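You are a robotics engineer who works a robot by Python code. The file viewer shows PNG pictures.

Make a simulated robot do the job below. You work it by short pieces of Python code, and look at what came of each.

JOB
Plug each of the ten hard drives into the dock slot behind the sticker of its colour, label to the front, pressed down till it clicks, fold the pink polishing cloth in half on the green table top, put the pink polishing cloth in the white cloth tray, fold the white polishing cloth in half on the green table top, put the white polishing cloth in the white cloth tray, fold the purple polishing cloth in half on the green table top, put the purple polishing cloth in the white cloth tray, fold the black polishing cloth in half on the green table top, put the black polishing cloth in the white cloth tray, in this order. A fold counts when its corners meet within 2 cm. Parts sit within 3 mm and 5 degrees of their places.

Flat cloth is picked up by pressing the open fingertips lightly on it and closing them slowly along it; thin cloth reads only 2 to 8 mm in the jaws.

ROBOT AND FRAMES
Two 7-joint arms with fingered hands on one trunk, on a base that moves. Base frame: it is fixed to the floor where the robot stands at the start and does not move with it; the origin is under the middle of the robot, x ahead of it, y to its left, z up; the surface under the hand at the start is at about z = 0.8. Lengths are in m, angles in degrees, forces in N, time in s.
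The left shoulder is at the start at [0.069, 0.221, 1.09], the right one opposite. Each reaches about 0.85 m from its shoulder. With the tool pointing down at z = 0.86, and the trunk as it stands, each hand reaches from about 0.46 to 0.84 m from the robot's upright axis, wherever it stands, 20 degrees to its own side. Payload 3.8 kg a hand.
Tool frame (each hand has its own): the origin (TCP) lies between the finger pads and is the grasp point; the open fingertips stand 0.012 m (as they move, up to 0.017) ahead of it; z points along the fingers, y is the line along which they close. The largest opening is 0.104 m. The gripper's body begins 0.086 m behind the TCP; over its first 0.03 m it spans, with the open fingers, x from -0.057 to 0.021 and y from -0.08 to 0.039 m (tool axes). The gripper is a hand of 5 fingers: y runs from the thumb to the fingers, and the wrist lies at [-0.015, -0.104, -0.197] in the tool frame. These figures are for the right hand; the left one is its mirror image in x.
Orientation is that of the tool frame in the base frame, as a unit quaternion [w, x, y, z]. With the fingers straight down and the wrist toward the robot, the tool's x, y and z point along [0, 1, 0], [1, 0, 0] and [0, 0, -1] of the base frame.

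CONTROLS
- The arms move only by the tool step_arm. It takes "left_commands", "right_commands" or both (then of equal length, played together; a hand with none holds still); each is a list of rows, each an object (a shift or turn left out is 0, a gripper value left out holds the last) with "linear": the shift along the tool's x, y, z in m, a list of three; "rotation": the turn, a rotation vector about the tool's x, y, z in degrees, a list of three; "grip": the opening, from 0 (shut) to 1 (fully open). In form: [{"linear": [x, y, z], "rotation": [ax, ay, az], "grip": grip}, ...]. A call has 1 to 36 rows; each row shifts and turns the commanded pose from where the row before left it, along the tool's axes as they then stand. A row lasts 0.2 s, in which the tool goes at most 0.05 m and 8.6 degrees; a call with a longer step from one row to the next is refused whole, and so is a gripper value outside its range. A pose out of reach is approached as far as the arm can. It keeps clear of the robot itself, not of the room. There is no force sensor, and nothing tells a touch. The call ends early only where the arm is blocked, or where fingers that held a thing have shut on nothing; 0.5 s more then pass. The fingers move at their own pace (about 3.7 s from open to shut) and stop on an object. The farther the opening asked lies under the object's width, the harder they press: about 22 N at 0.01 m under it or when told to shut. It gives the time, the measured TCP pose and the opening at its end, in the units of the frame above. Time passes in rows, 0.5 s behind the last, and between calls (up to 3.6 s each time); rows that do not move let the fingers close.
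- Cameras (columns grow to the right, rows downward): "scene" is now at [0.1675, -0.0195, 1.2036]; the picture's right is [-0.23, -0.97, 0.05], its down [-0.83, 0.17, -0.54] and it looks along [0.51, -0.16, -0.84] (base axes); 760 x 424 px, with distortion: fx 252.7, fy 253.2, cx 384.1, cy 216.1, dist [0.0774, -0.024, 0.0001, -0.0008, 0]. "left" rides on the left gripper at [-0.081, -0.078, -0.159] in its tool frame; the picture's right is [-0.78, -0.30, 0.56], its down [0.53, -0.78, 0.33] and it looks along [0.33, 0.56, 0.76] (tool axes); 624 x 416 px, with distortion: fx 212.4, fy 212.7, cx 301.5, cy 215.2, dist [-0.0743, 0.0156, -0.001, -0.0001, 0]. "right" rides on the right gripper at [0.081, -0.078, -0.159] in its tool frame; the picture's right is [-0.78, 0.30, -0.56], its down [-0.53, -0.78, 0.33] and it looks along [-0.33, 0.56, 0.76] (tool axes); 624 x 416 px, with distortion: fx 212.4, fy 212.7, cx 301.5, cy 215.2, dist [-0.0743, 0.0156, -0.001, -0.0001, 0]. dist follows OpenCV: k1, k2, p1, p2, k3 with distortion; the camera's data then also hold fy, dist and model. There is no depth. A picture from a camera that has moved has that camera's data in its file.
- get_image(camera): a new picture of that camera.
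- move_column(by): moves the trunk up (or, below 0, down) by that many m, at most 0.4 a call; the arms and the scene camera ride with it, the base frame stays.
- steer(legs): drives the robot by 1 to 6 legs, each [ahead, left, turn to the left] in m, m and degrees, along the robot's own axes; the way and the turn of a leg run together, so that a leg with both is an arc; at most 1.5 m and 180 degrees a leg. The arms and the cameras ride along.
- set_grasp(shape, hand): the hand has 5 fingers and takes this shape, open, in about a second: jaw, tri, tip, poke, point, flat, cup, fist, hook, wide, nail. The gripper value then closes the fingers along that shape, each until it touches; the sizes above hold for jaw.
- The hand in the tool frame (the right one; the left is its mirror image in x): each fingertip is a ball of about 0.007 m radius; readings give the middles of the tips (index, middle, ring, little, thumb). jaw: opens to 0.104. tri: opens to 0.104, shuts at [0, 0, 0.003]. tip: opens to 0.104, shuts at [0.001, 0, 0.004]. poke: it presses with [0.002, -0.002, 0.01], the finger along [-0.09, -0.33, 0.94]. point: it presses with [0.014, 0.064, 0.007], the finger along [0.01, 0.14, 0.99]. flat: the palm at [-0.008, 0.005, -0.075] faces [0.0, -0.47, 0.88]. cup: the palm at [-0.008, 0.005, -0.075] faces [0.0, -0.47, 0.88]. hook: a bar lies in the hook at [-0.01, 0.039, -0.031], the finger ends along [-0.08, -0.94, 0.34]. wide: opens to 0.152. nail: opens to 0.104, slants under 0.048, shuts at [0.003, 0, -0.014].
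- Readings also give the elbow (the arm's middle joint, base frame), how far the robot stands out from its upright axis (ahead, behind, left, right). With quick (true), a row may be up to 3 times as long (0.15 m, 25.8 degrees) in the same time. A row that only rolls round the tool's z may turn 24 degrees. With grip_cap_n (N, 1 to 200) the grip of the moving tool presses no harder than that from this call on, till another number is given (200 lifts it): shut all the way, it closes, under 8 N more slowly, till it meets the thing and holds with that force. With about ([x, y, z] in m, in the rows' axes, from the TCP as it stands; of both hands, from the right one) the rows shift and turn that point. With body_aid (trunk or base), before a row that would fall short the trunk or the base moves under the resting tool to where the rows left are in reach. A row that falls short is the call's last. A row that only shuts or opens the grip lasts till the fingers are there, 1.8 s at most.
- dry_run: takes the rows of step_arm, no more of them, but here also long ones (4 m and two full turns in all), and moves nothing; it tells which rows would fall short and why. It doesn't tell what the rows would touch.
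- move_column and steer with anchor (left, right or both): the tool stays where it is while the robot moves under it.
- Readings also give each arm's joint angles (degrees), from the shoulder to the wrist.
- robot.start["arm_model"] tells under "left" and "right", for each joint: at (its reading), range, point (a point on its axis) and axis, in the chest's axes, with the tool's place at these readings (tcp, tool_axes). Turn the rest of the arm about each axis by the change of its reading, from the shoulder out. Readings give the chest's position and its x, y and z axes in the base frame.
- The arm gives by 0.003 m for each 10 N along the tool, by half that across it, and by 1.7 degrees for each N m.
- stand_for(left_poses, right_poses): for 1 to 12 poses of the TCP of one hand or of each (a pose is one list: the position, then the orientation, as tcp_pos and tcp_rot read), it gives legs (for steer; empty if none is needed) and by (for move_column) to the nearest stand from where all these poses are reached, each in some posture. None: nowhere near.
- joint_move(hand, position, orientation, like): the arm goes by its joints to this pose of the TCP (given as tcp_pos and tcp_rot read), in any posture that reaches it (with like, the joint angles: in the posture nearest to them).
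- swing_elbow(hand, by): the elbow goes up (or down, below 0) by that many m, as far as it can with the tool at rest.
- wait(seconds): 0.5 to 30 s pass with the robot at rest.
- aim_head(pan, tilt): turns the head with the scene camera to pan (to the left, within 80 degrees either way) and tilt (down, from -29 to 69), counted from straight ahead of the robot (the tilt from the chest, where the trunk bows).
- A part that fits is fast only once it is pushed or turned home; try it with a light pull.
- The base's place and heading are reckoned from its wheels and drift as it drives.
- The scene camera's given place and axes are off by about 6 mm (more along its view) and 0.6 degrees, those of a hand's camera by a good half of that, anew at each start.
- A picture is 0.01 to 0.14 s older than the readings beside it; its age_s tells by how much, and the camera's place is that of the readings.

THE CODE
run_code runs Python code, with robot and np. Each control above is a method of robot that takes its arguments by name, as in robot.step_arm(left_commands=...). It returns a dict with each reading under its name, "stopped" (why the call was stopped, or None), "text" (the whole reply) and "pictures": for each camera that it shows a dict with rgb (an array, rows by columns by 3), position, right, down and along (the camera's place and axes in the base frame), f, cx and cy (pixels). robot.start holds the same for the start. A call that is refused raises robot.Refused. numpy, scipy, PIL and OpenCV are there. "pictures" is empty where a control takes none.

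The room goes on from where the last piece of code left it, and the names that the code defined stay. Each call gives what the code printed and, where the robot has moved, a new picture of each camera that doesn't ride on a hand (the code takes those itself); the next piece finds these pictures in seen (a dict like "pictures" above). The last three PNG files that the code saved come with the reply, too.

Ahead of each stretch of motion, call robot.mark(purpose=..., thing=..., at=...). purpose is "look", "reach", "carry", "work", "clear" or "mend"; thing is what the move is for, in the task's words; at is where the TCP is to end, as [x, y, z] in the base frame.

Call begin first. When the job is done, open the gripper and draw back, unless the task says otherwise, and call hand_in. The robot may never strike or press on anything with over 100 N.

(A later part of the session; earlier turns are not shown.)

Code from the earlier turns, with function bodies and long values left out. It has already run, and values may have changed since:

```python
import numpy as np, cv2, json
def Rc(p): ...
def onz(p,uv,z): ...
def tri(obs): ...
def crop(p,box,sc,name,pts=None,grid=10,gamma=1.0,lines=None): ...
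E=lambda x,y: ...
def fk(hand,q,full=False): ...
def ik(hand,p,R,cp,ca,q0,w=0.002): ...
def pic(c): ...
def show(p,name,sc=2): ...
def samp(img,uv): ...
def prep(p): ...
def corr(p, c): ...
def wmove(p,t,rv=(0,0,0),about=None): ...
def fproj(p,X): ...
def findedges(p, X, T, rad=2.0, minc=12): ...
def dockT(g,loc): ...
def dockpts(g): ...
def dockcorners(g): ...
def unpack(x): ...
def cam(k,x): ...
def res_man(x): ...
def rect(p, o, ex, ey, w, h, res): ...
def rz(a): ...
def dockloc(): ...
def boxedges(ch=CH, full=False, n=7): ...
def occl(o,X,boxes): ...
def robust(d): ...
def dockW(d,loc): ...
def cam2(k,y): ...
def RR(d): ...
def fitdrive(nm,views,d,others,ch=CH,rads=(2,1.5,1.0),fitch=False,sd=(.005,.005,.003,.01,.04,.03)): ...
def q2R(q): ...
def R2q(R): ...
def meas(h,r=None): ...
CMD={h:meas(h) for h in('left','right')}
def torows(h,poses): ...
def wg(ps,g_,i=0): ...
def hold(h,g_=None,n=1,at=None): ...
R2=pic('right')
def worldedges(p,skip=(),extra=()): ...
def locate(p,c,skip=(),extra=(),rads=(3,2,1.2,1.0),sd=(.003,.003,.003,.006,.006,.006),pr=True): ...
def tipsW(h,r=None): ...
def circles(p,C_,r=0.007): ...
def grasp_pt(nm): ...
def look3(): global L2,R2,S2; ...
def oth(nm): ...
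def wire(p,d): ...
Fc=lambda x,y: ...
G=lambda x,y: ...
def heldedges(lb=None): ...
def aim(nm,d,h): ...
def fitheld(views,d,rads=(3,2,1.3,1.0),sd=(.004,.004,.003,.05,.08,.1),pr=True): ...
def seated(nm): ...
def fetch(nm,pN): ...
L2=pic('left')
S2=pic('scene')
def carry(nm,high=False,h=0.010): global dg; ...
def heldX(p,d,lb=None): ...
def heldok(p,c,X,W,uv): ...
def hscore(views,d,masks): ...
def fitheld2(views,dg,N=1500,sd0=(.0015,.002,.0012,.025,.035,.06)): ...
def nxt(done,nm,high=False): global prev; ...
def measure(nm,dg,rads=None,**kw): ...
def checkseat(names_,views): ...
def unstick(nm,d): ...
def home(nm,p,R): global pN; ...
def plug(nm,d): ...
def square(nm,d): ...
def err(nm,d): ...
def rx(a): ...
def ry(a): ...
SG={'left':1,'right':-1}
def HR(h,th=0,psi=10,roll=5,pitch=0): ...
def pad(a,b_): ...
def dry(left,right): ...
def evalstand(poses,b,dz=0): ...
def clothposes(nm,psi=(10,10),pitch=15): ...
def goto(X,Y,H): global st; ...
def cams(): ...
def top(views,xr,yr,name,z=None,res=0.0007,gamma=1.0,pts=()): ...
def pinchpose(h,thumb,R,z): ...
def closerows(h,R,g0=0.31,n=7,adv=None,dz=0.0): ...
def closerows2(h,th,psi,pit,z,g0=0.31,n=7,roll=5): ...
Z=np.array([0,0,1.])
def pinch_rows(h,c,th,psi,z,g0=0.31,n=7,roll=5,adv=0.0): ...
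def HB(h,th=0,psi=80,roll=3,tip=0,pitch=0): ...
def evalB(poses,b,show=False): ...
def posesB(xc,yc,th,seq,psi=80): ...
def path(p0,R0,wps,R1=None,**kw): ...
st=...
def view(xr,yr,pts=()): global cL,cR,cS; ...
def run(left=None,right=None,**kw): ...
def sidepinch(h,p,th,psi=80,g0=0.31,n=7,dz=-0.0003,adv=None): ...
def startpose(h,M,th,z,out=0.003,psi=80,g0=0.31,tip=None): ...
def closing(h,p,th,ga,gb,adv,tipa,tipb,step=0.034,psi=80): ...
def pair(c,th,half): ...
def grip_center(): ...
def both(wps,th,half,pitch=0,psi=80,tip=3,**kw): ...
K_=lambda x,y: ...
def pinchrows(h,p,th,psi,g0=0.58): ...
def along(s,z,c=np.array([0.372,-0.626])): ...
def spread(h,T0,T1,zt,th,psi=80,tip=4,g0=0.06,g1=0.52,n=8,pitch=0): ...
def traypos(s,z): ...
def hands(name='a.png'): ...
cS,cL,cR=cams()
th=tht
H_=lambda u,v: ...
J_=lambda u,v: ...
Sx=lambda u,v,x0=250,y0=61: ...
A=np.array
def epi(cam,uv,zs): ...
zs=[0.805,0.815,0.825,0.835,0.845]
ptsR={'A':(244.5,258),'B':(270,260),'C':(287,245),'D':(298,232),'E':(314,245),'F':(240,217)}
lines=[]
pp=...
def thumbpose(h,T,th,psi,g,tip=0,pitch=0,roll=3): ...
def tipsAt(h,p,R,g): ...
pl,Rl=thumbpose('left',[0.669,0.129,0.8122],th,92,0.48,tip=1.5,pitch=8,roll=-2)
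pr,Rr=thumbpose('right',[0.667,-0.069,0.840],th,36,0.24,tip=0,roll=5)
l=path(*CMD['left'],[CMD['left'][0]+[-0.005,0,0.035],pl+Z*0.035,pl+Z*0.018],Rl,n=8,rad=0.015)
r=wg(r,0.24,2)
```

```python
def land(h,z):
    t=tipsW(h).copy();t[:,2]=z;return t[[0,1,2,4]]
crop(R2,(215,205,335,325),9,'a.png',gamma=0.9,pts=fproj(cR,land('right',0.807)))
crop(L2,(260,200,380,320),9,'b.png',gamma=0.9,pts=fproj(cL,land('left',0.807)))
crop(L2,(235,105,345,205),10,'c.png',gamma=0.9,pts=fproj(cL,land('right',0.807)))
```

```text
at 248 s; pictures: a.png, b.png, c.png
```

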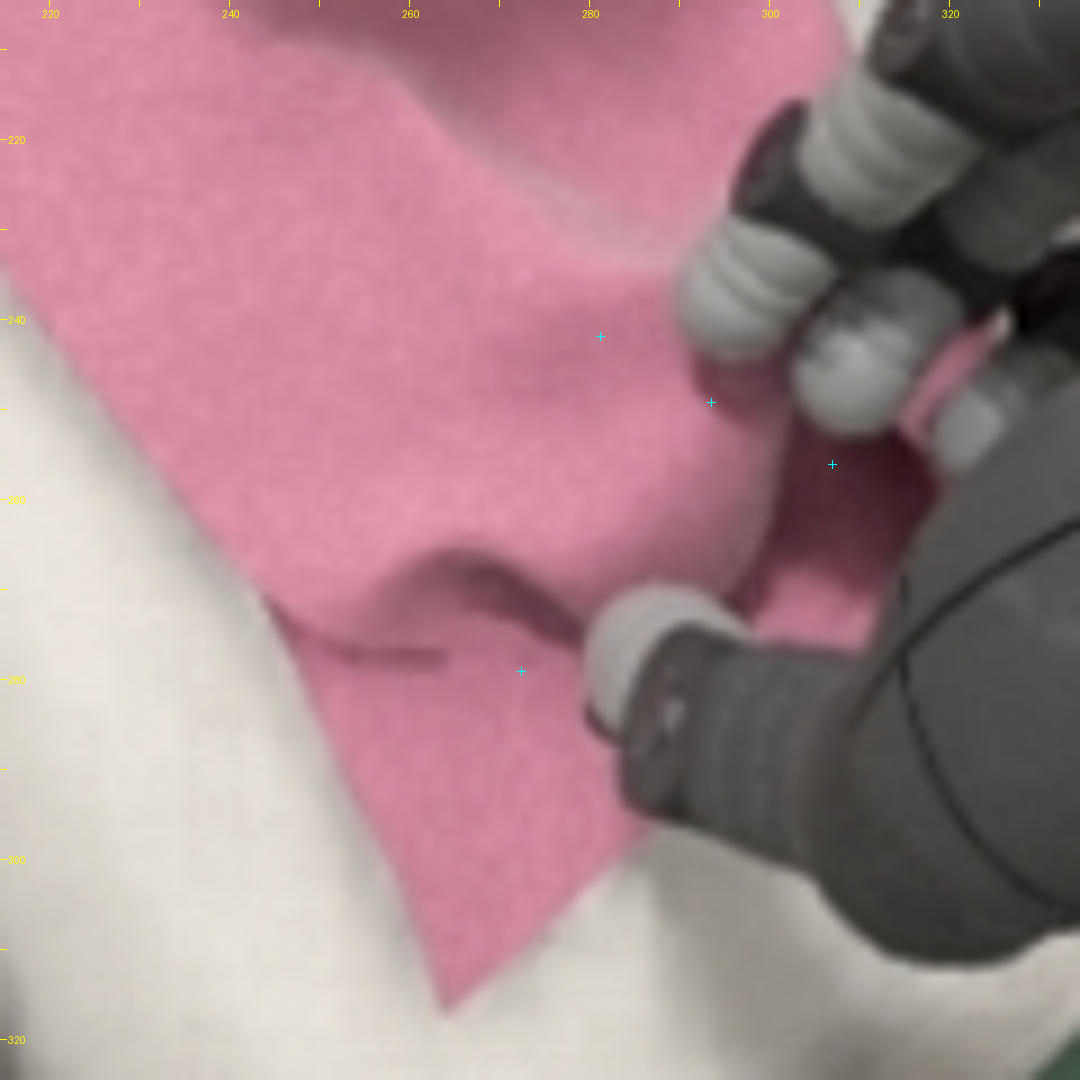

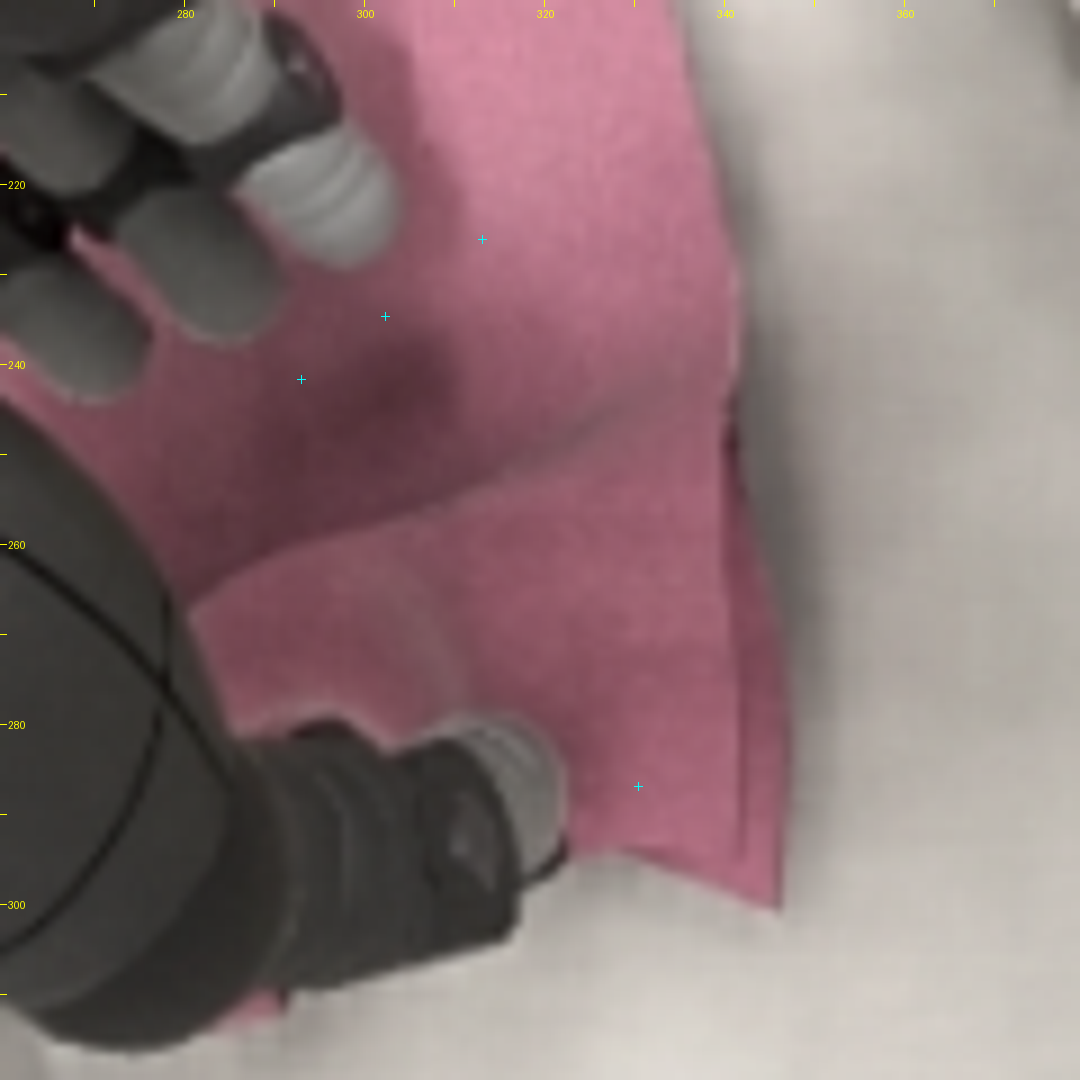

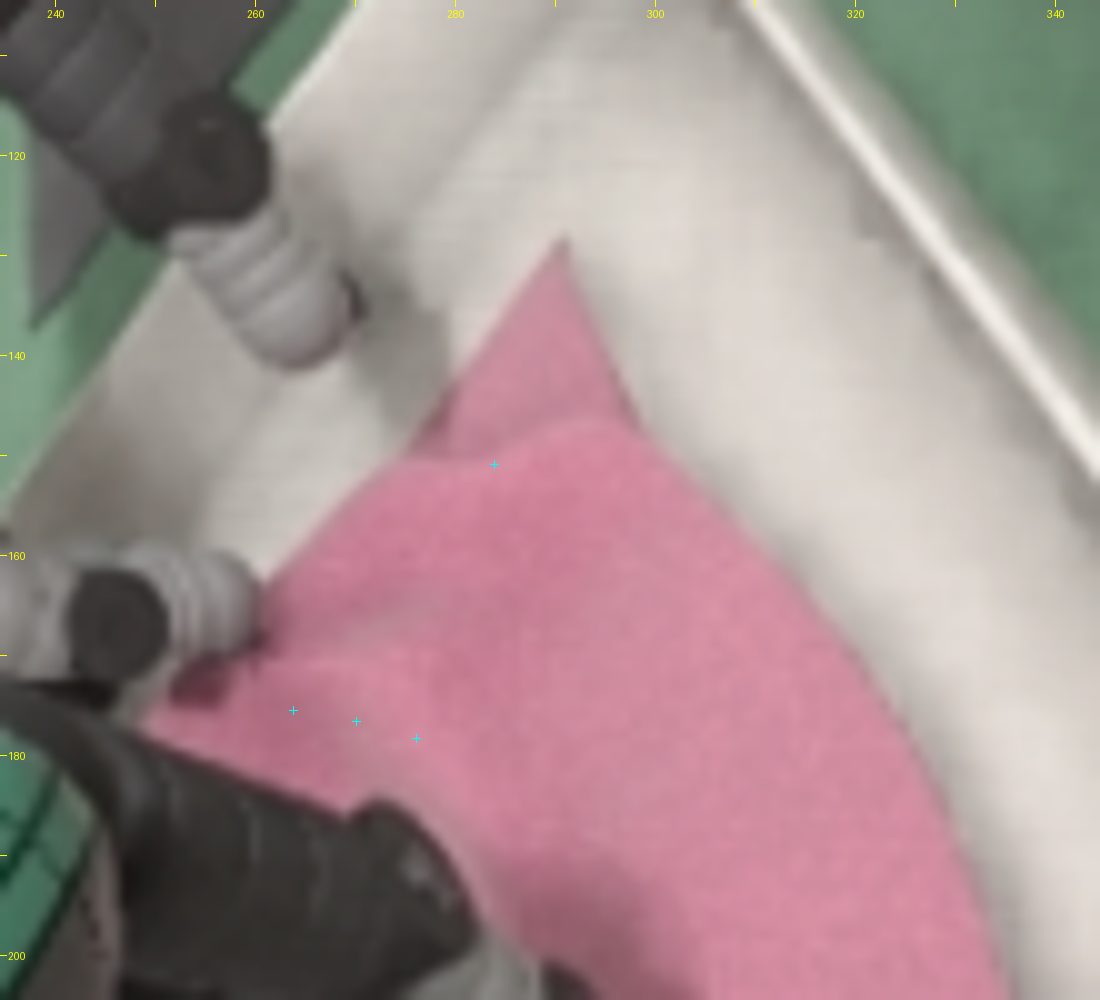

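```python
pr2,Rr=thumbpose('right',[0.664,-0.070,0.8165],th,36,0.24,tip=0,roll=5)
l=path(*CMD['left'],[pl],Rl,n=3);r=path(*CMD['right'],[pr2],Rr,n=3)
robot.mark(purpose='mend',thing='pink polishing cloth',at=pr2.tolist())
run(l,r);print(tipsW('left').round(4),tipsW('right').round(4))
view((0.55,0.82),(-0.15,0.22))
```

```text
left t 249.2 at [0.6688 0.0949 0.8156] meas-cmd mm [-0.2 -1.2 -0.2] deg [-0.   0.1  0.2] open 0.048 q [89.7, 9.2, -76.7, 36.2, 108.2, -65.6, -78.4]
right t 249.2 at [ 0.6802 -0.0586  0.8193] meas-cmd mm [ 0.2 -1.3 -0.2] deg [ 0.2  0.  -0.1] open 0.0256 q [86.7, 36.4, -77.9, 68.0, 86.4, -51.6, -6.1]
[[0.6642 0.0624 0.8116]
 [0.6813 0.0625 0.8143]
 [0.6969 0.0624 0.8216]
 [0.7096 0.061  0.8356]
 [0.6687 0.1271 0.8119]] [[ 0.6917 -0.041   0.8162]
 [ 0.7019 -0.0548  0.8158]
 [ 0.7138 -0.068   0.8165]
 [ 0.7255 -0.0787  0.8268]
 [ 0.6639 -0.0718  0.8162]]
at 249 s; pictures: scene, a.png, b.png, c.png
```

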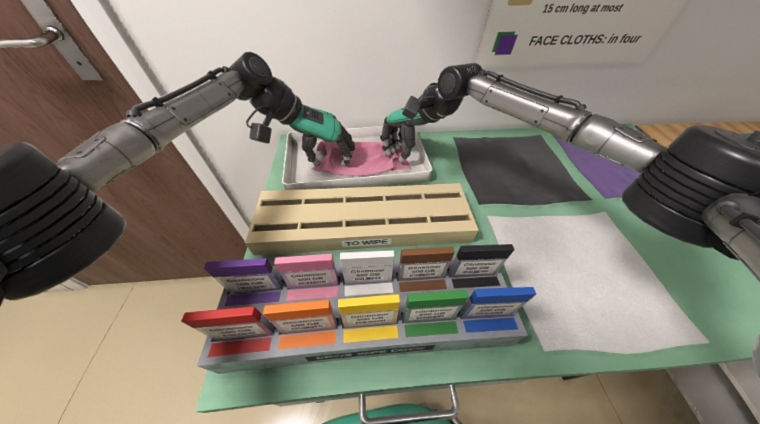

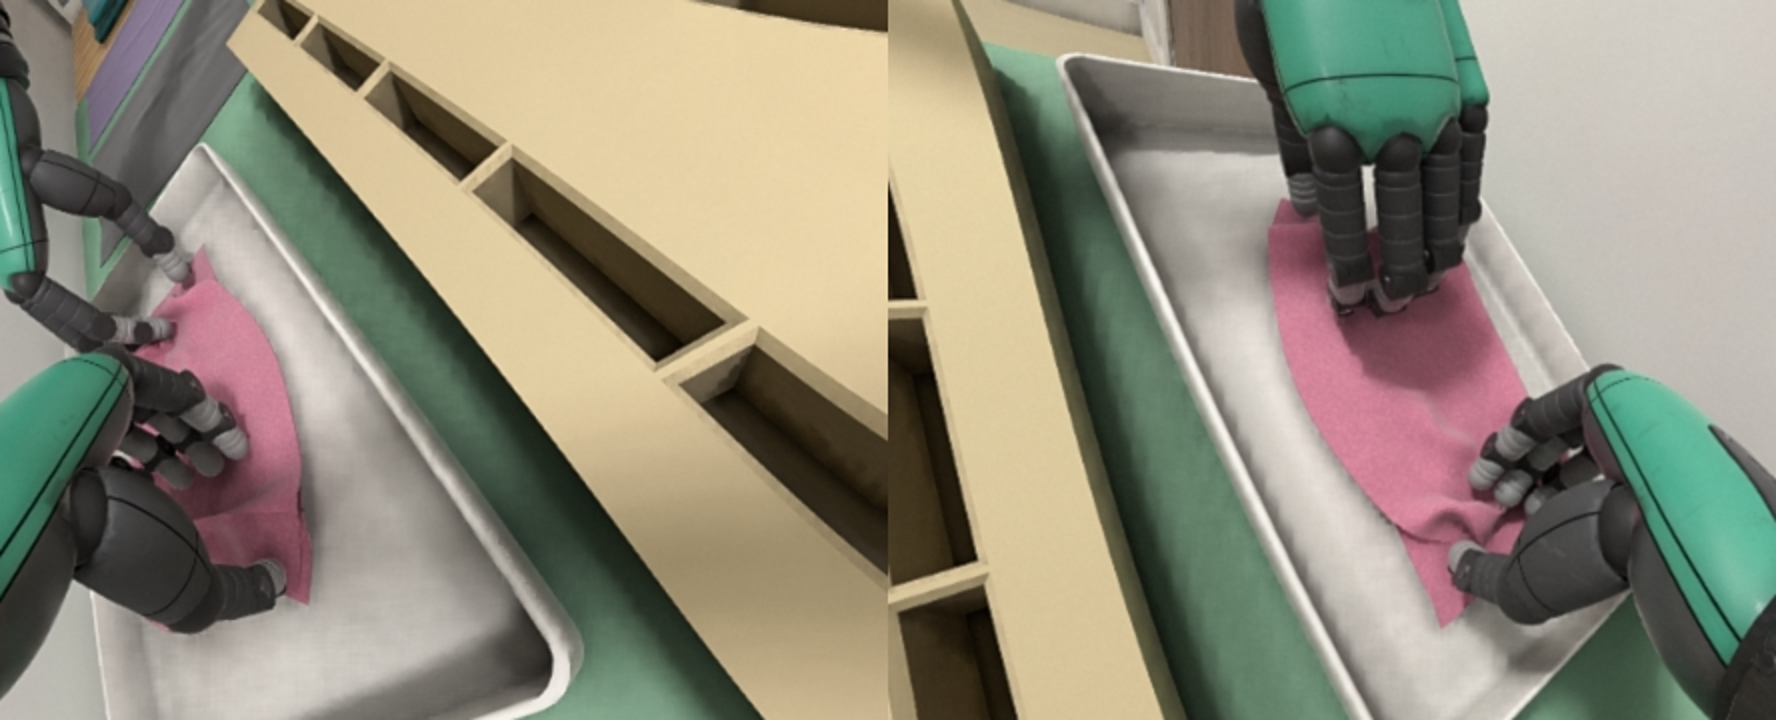

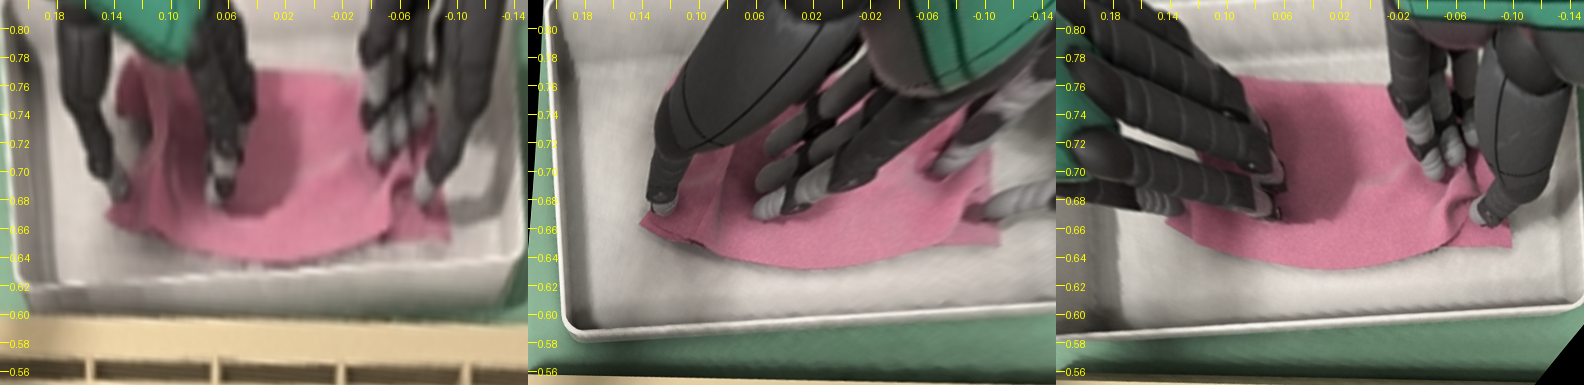

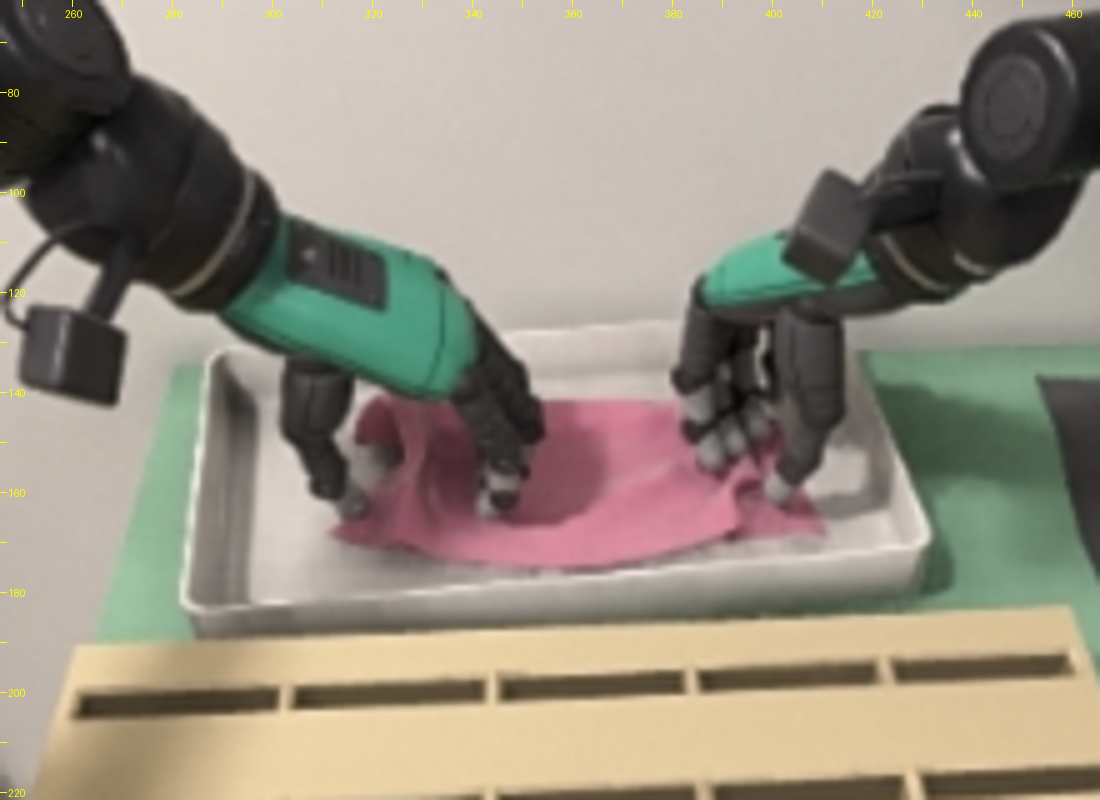

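```python
crop(R2,(235,215,335,320),10,'a.png',gamma=0.9,pts=fproj(cR,land('right',0.805)))
crop(S2,(375,135,420,178),22,'b.png')
```

```text
at 249 s; pictures: a.png, b.png
```

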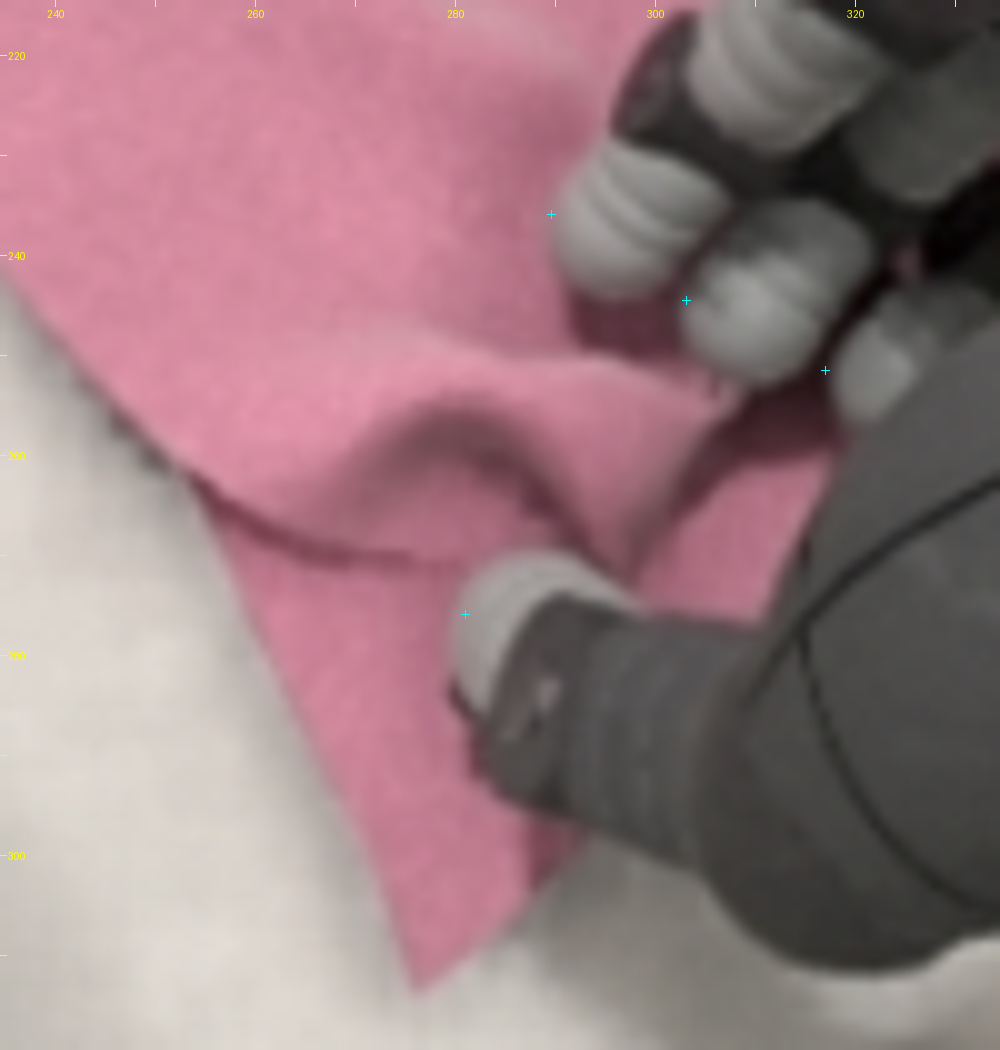

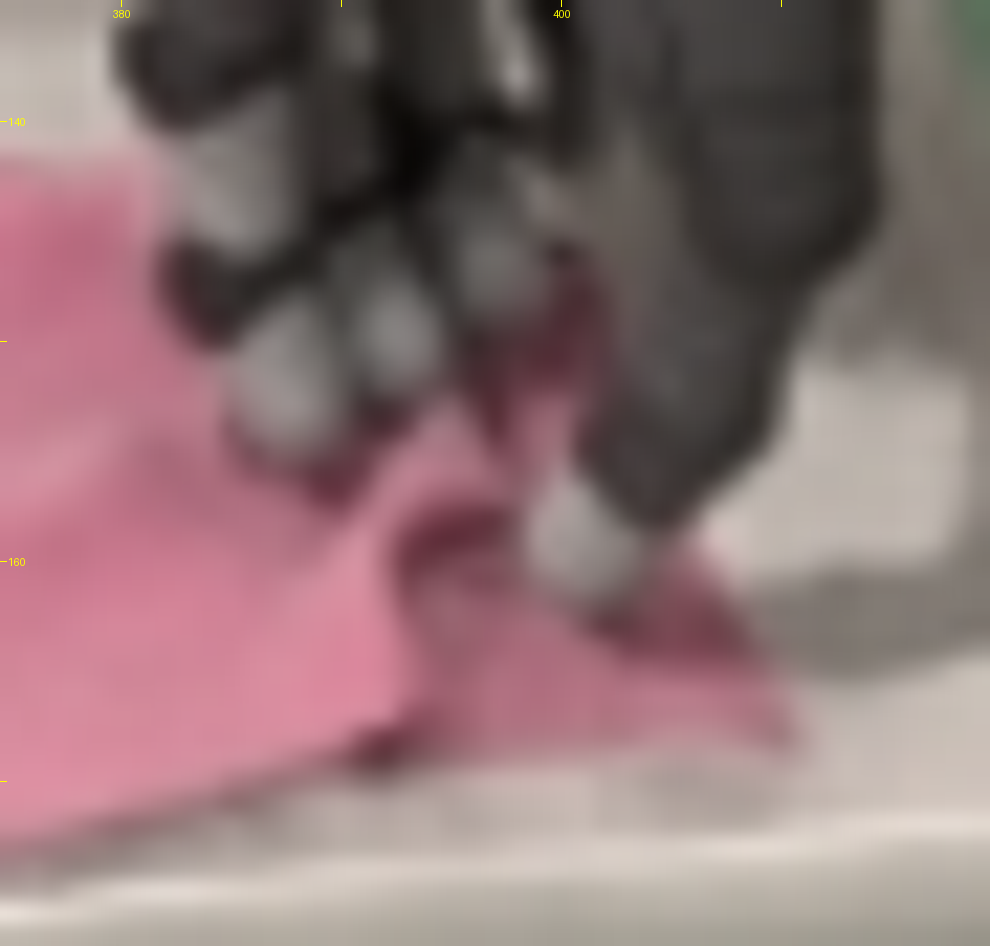

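```python
p=pr2+[-0.001,0.002,-0.0035]
r=[(p,Rr,0.24)]+[(p,Rr,g) for g in np.linspace(0.19,0,5)]+[(p,Rr,0.0)]*2
l=[(pl-Z*0.0028,Rl)]*len(r)
run(l,r);print(tipsW('left').round(4),tipsW('right').round(4))
look3();cS,cL,cR=cams()
crop(R2,(235,215,335,320),10,'a.png',gamma=0.9)
crop(S2,(300,125,420,180),12,'b.png')
```

```text
left t 252.5 at [0.6692 0.095  0.8146] meas-cmd mm [ 0.2 -1.1  1.6] deg [-0.3  0.   0.2] open 0.0488 q [89.6, 9.0, -76.5, 35.7, 108.3, -65.5, -78.8]
right t 252.5 at [ 0.6791 -0.0572  0.8169] meas-cmd mm [ 0.1 -1.9  0.9] deg [ 0.2  0.  -0.1] open 0.0031 q [86.5, 36.3, -78.0, 68.1, 86.2, -51.3, -5.9]
[[0.6641 0.063  0.8097]
 [0.6817 0.0626 0.8135]
 [0.6972 0.0625 0.8208]
 [0.7099 0.0612 0.8348]
 [0.669  0.1276 0.8113]] [[ 0.681  -0.0444  0.8132]
 [ 0.6909 -0.0616  0.8131]
 [ 0.7009 -0.0759  0.8141]
 [ 0.7124 -0.0867  0.8254]
 [ 0.6759 -0.059   0.8151]]
at 252 s; pictures: scene, a.png, b.png
```

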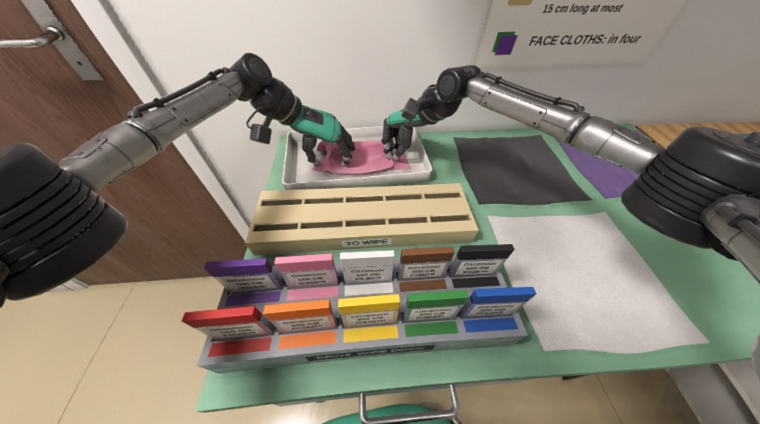

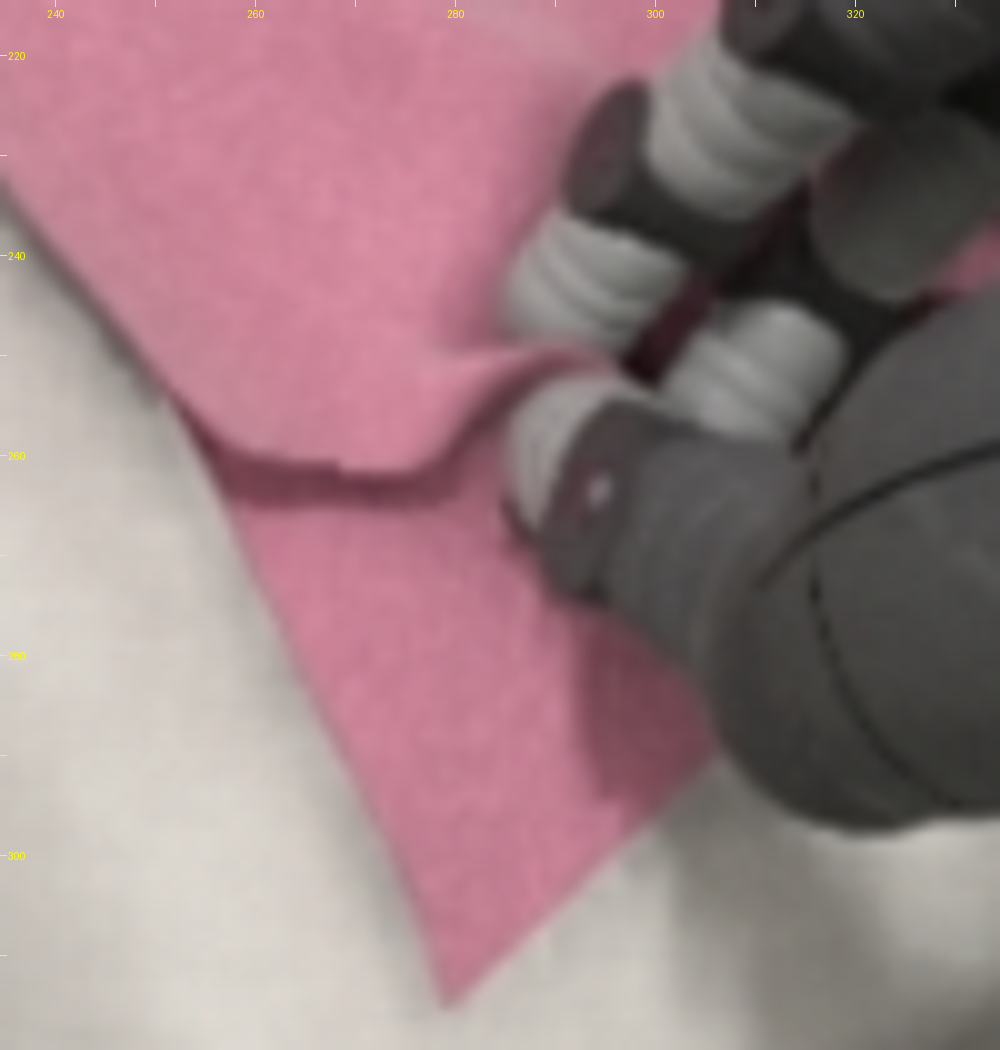

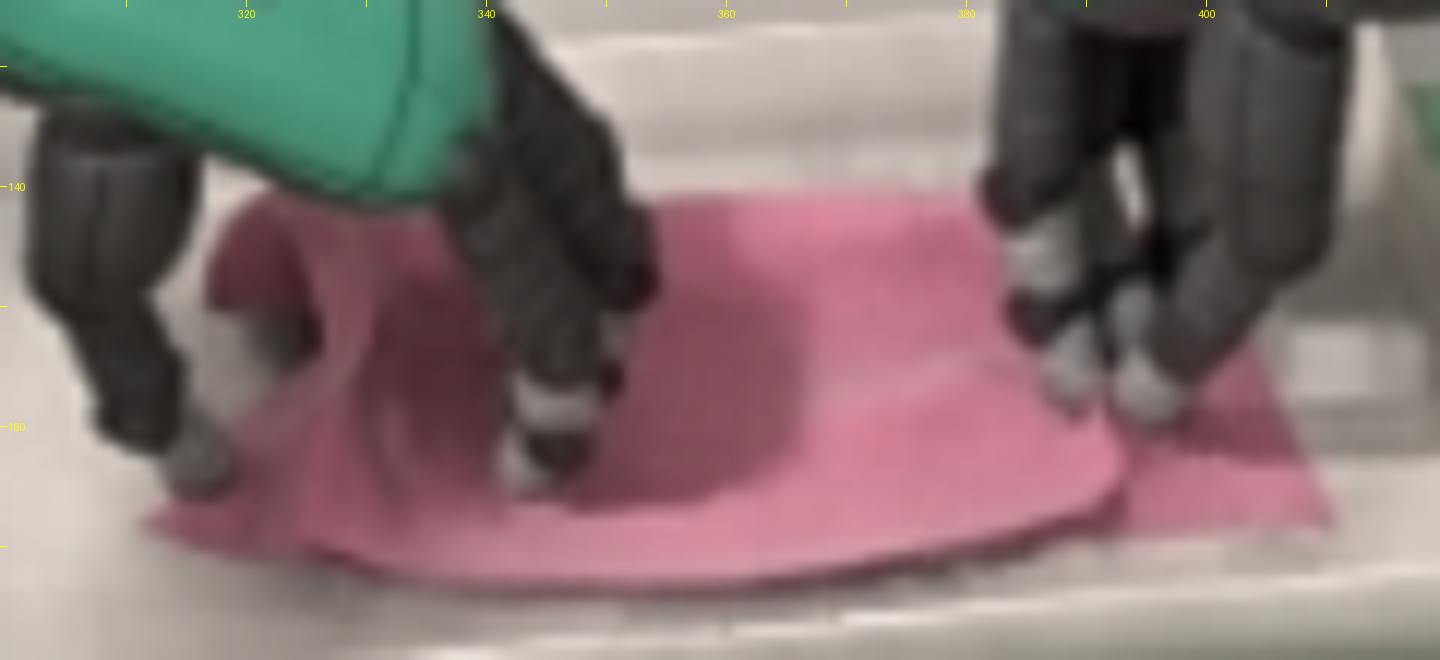

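```python
R1=HB('right',th,14,roll=8)
r=path(*CMD['right'],[CMD['right'][0]+[-0.002,0,0.014],[0.659,-0.065,0.830]],R1,n=5,rad=0.01)
robot.mark(purpose='mend',thing='pink polishing cloth',at=r[-1][0].tolist())
run(None,r);print(tipsW('right').round(4))
look3();cS,cL,cR=cams()
crop(R2,(225,205,345,330),8,'a.png',gamma=0.9)
crop(S2,(300,125,440,185),10,'b.png')
crop(L2,(220,90,345,215),8,'c.png',gamma=0.9)
```

```text
right t 254.0 at [ 0.6586 -0.0658  0.83  ] meas-cmd mm [-0.4 -0.8  0. ] deg [ 0.3 -0.1  0.3] open 0.0027 q [87.5, 43.8, -80.7, 84.3, 67.6, -51.9, 33.4]
[[ 0.665  -0.0544  0.8268]
 [ 0.6671 -0.0739  0.8254]
 [ 0.6714 -0.0909  0.8258]
 [ 0.6775 -0.106   0.8346]
 [ 0.6549 -0.0662  0.8283]]
at 254 s; pictures: scene, a.png, b.png, c.png
```

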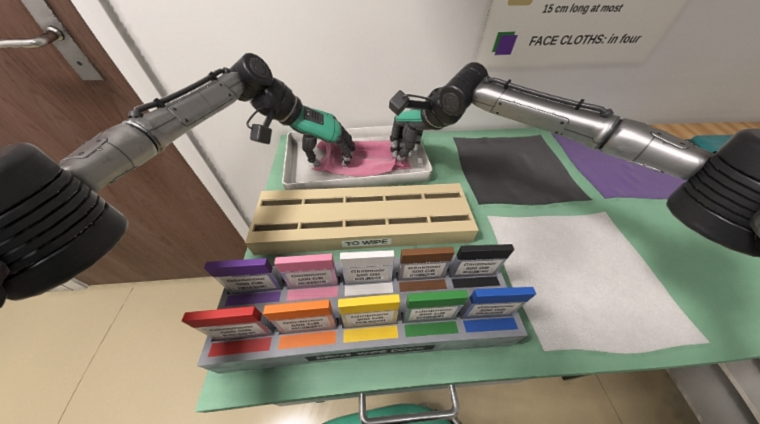

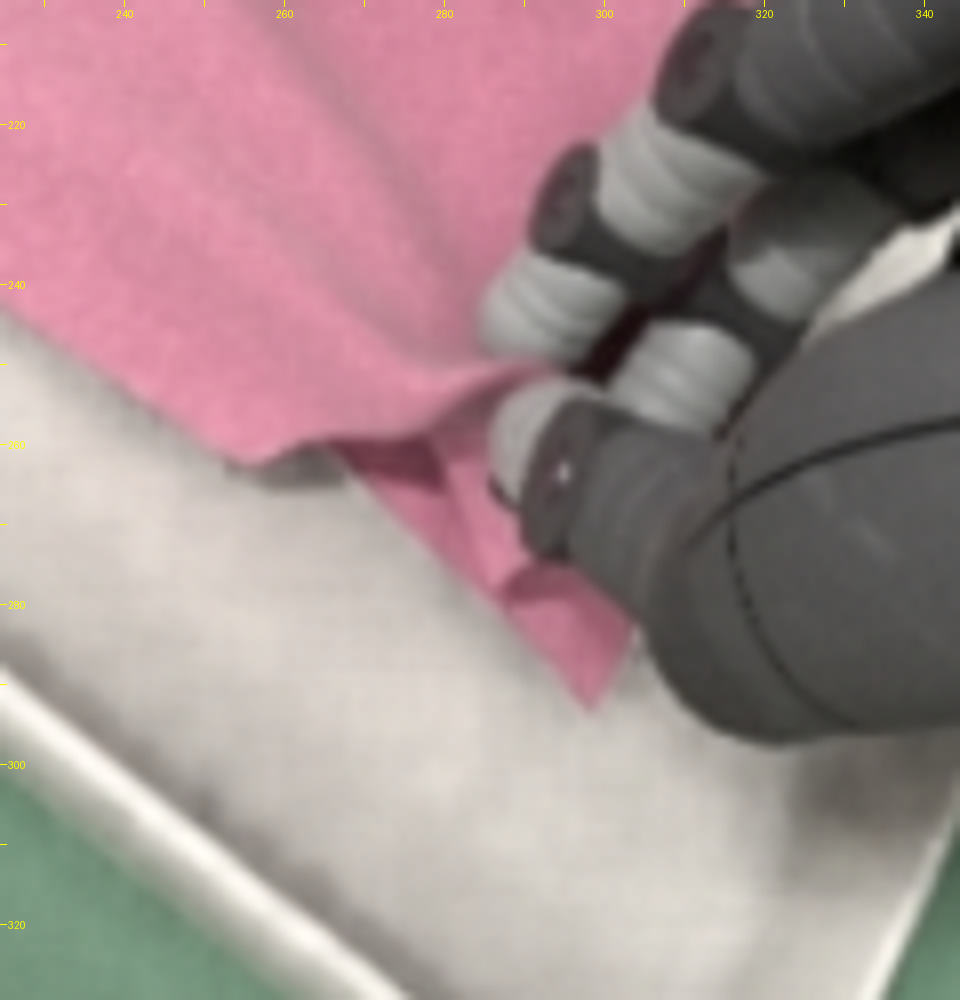

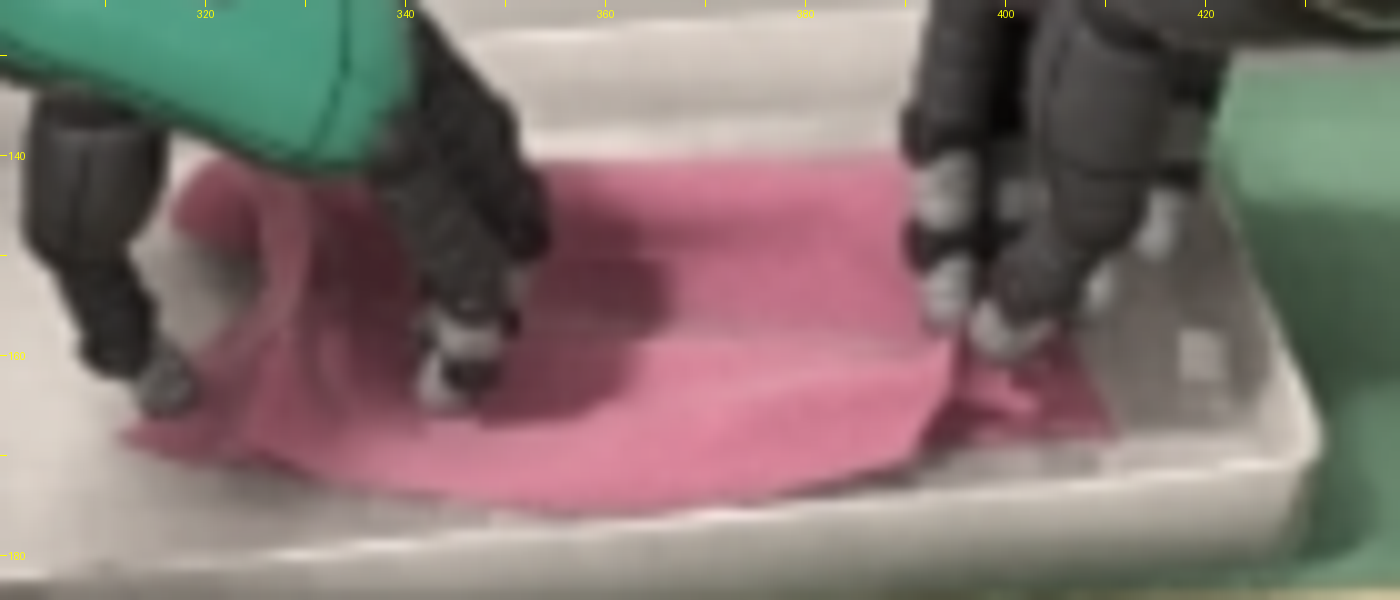

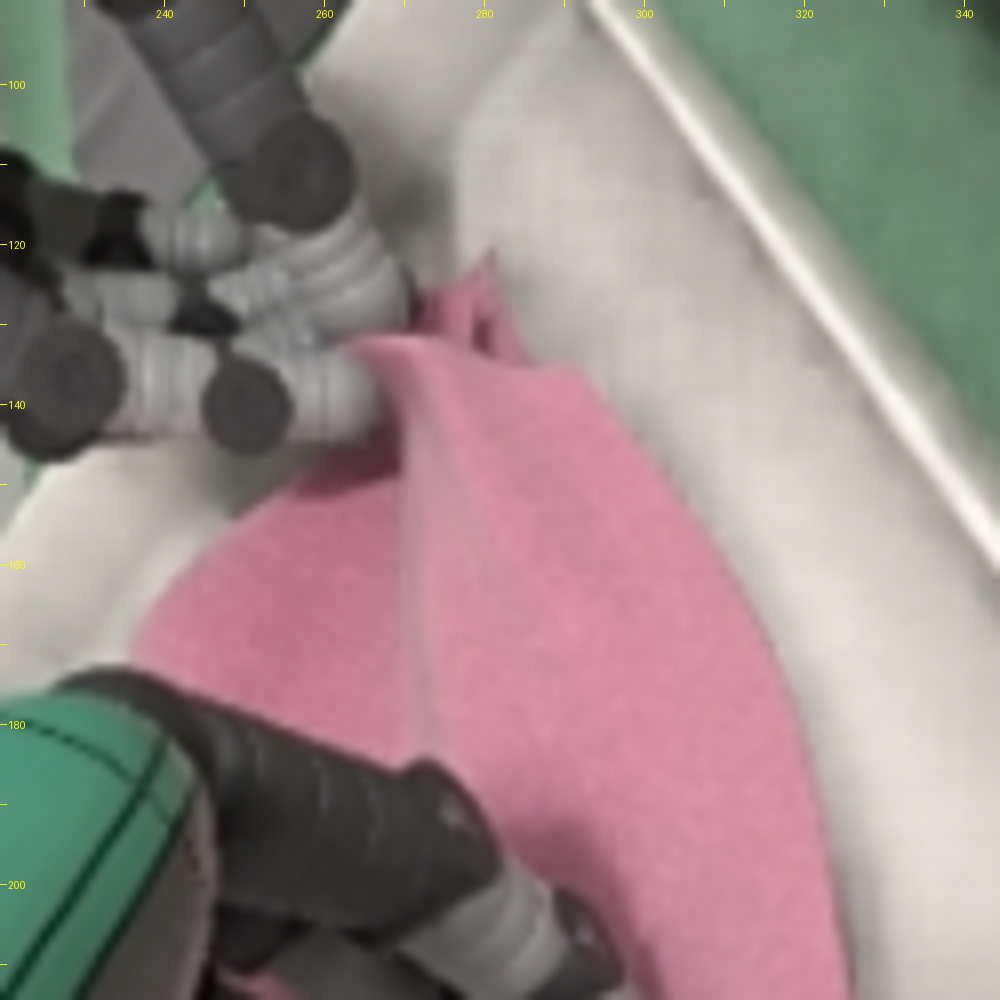

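```python
print(tri([(cR,A([286,278.5])),(cS,A([403,165.3])),(cL,A([279,128]))]))
print(tri([(cR,A([297.7,293])),(cS,A([410.5,167.5])),(cL,A([280.3,120.3]))]))
print(onz(cR,A([297.7,293]),0.803),onz(cR,A([286,278.5]),0.81),onz(cR,A([286,278.5]),0.805))
print(fproj(cR,tipsW('right')[[0,4]]))
```

```text
(array([ 0.64331259, -0.0746113 ,  0.81485748]), [array([ 0.5, -3.7]), array([0.5, 0.7]), array([ 0.3, -1.4])])
(array([ 0.64079759, -0.09318564,  0.81029244]), [array([-0.6, -2.3]), array([0.6, 0.3]), array([-0. , -0.7])])
[ 0.64231002 -0.09713768  0.803     ] [ 0.64226686 -0.07736767  0.81      ] [ 0.64428199 -0.07842226  0.805     ]
[[289.14792591 240.95631241]
 [292.79175614 256.48217694]]
at 254 s; pictures: none, as the robot has not moved
```

```python
def stroke(h,T0,T1,zt,th,psi0,psi1,g0,g1,tip=8,n=6,pitch=0,roll=3):
    out=[]
    for i in range(n+1):
        f=i/n;g=g0+(g1-g0)*f;T=np.r_[np.array(T0[:2])*(1-f)+np.array(T1[:2])*f,zt]
        p,R=thumbpose(h,T,th,psi0+(psi1-psi0)*f,g,tip=tip,pitch=pitch,roll=roll);out.append((p,R,g))
    return out
s=stroke('right',[0.654,-0.064],[0.655,-0.086],0.8100,th,18,50,0.06,0.32,tip=10,n=6,roll=4)
r=[(s[0][0]+Z*0.009+[-0.001,-0.001,0],HB('right',th,16,roll=6,tip=5),0.0),(s[0][0]+Z*0.003,s[0][1],0.0),s[0]]+s
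for q in s:print(tipsAt('right',*q).round(3)[[0,3,4]].tolist())
run(None,r);print(tipsW('right').round(4))
look3();cS,cL,cR=cams()
crop(R2,(225,205,345,330),8,'a.png',gamma=0.9)
crop(S2,(300,125,440,185),10,'b.png')
crop(L2,(220,90,345,215),8,'c.png',gamma=0.9)
```

```text
[[0.672, -0.051, 0.813], [0.69, -0.097, 0.826], [0.654, -0.064, 0.81]]
[[0.675, -0.051, 0.814], [0.697, -0.096, 0.827], [0.654, -0.068, 0.81]]
[[0.677, -0.05, 0.815], [0.703, -0.093, 0.827], [0.654, -0.071, 0.81]]
[[0.679, -0.049, 0.816], [0.709, -0.089, 0.828], [0.655, -0.075, 0.81]]
[[0.68, -0.048, 0.816], [0.713, -0.085, 0.829], [0.655, -0.079, 0.81]]
[[0.68, -0.046, 0.817], [0.717, -0.08, 0.83], [0.655, -0.082, 0.81]]
[[0.679, -0.044, 0.818], [0.719, -0.074, 0.831], [0.655, -0.086, 0.81]]
right t 256.5 at [ 0.6689 -0.0679  0.8185] meas-cmd mm [-0.5 -0.8  1.3] deg [0.3 0.1 0.1] open 0.0357 q [82.4, 42.1, -74.9, 70.2, 103.7, -46.3, -33.6]
[[ 0.6768 -0.0466  0.8186]
 [ 0.6913 -0.055   0.8177]
 [ 0.7043 -0.0674  0.8199]
 [ 0.717  -0.0773  0.8311]
 [ 0.6524 -0.0894  0.811 ]]
at 257 s; pictures: scene, a.png, b.png, c.png
```

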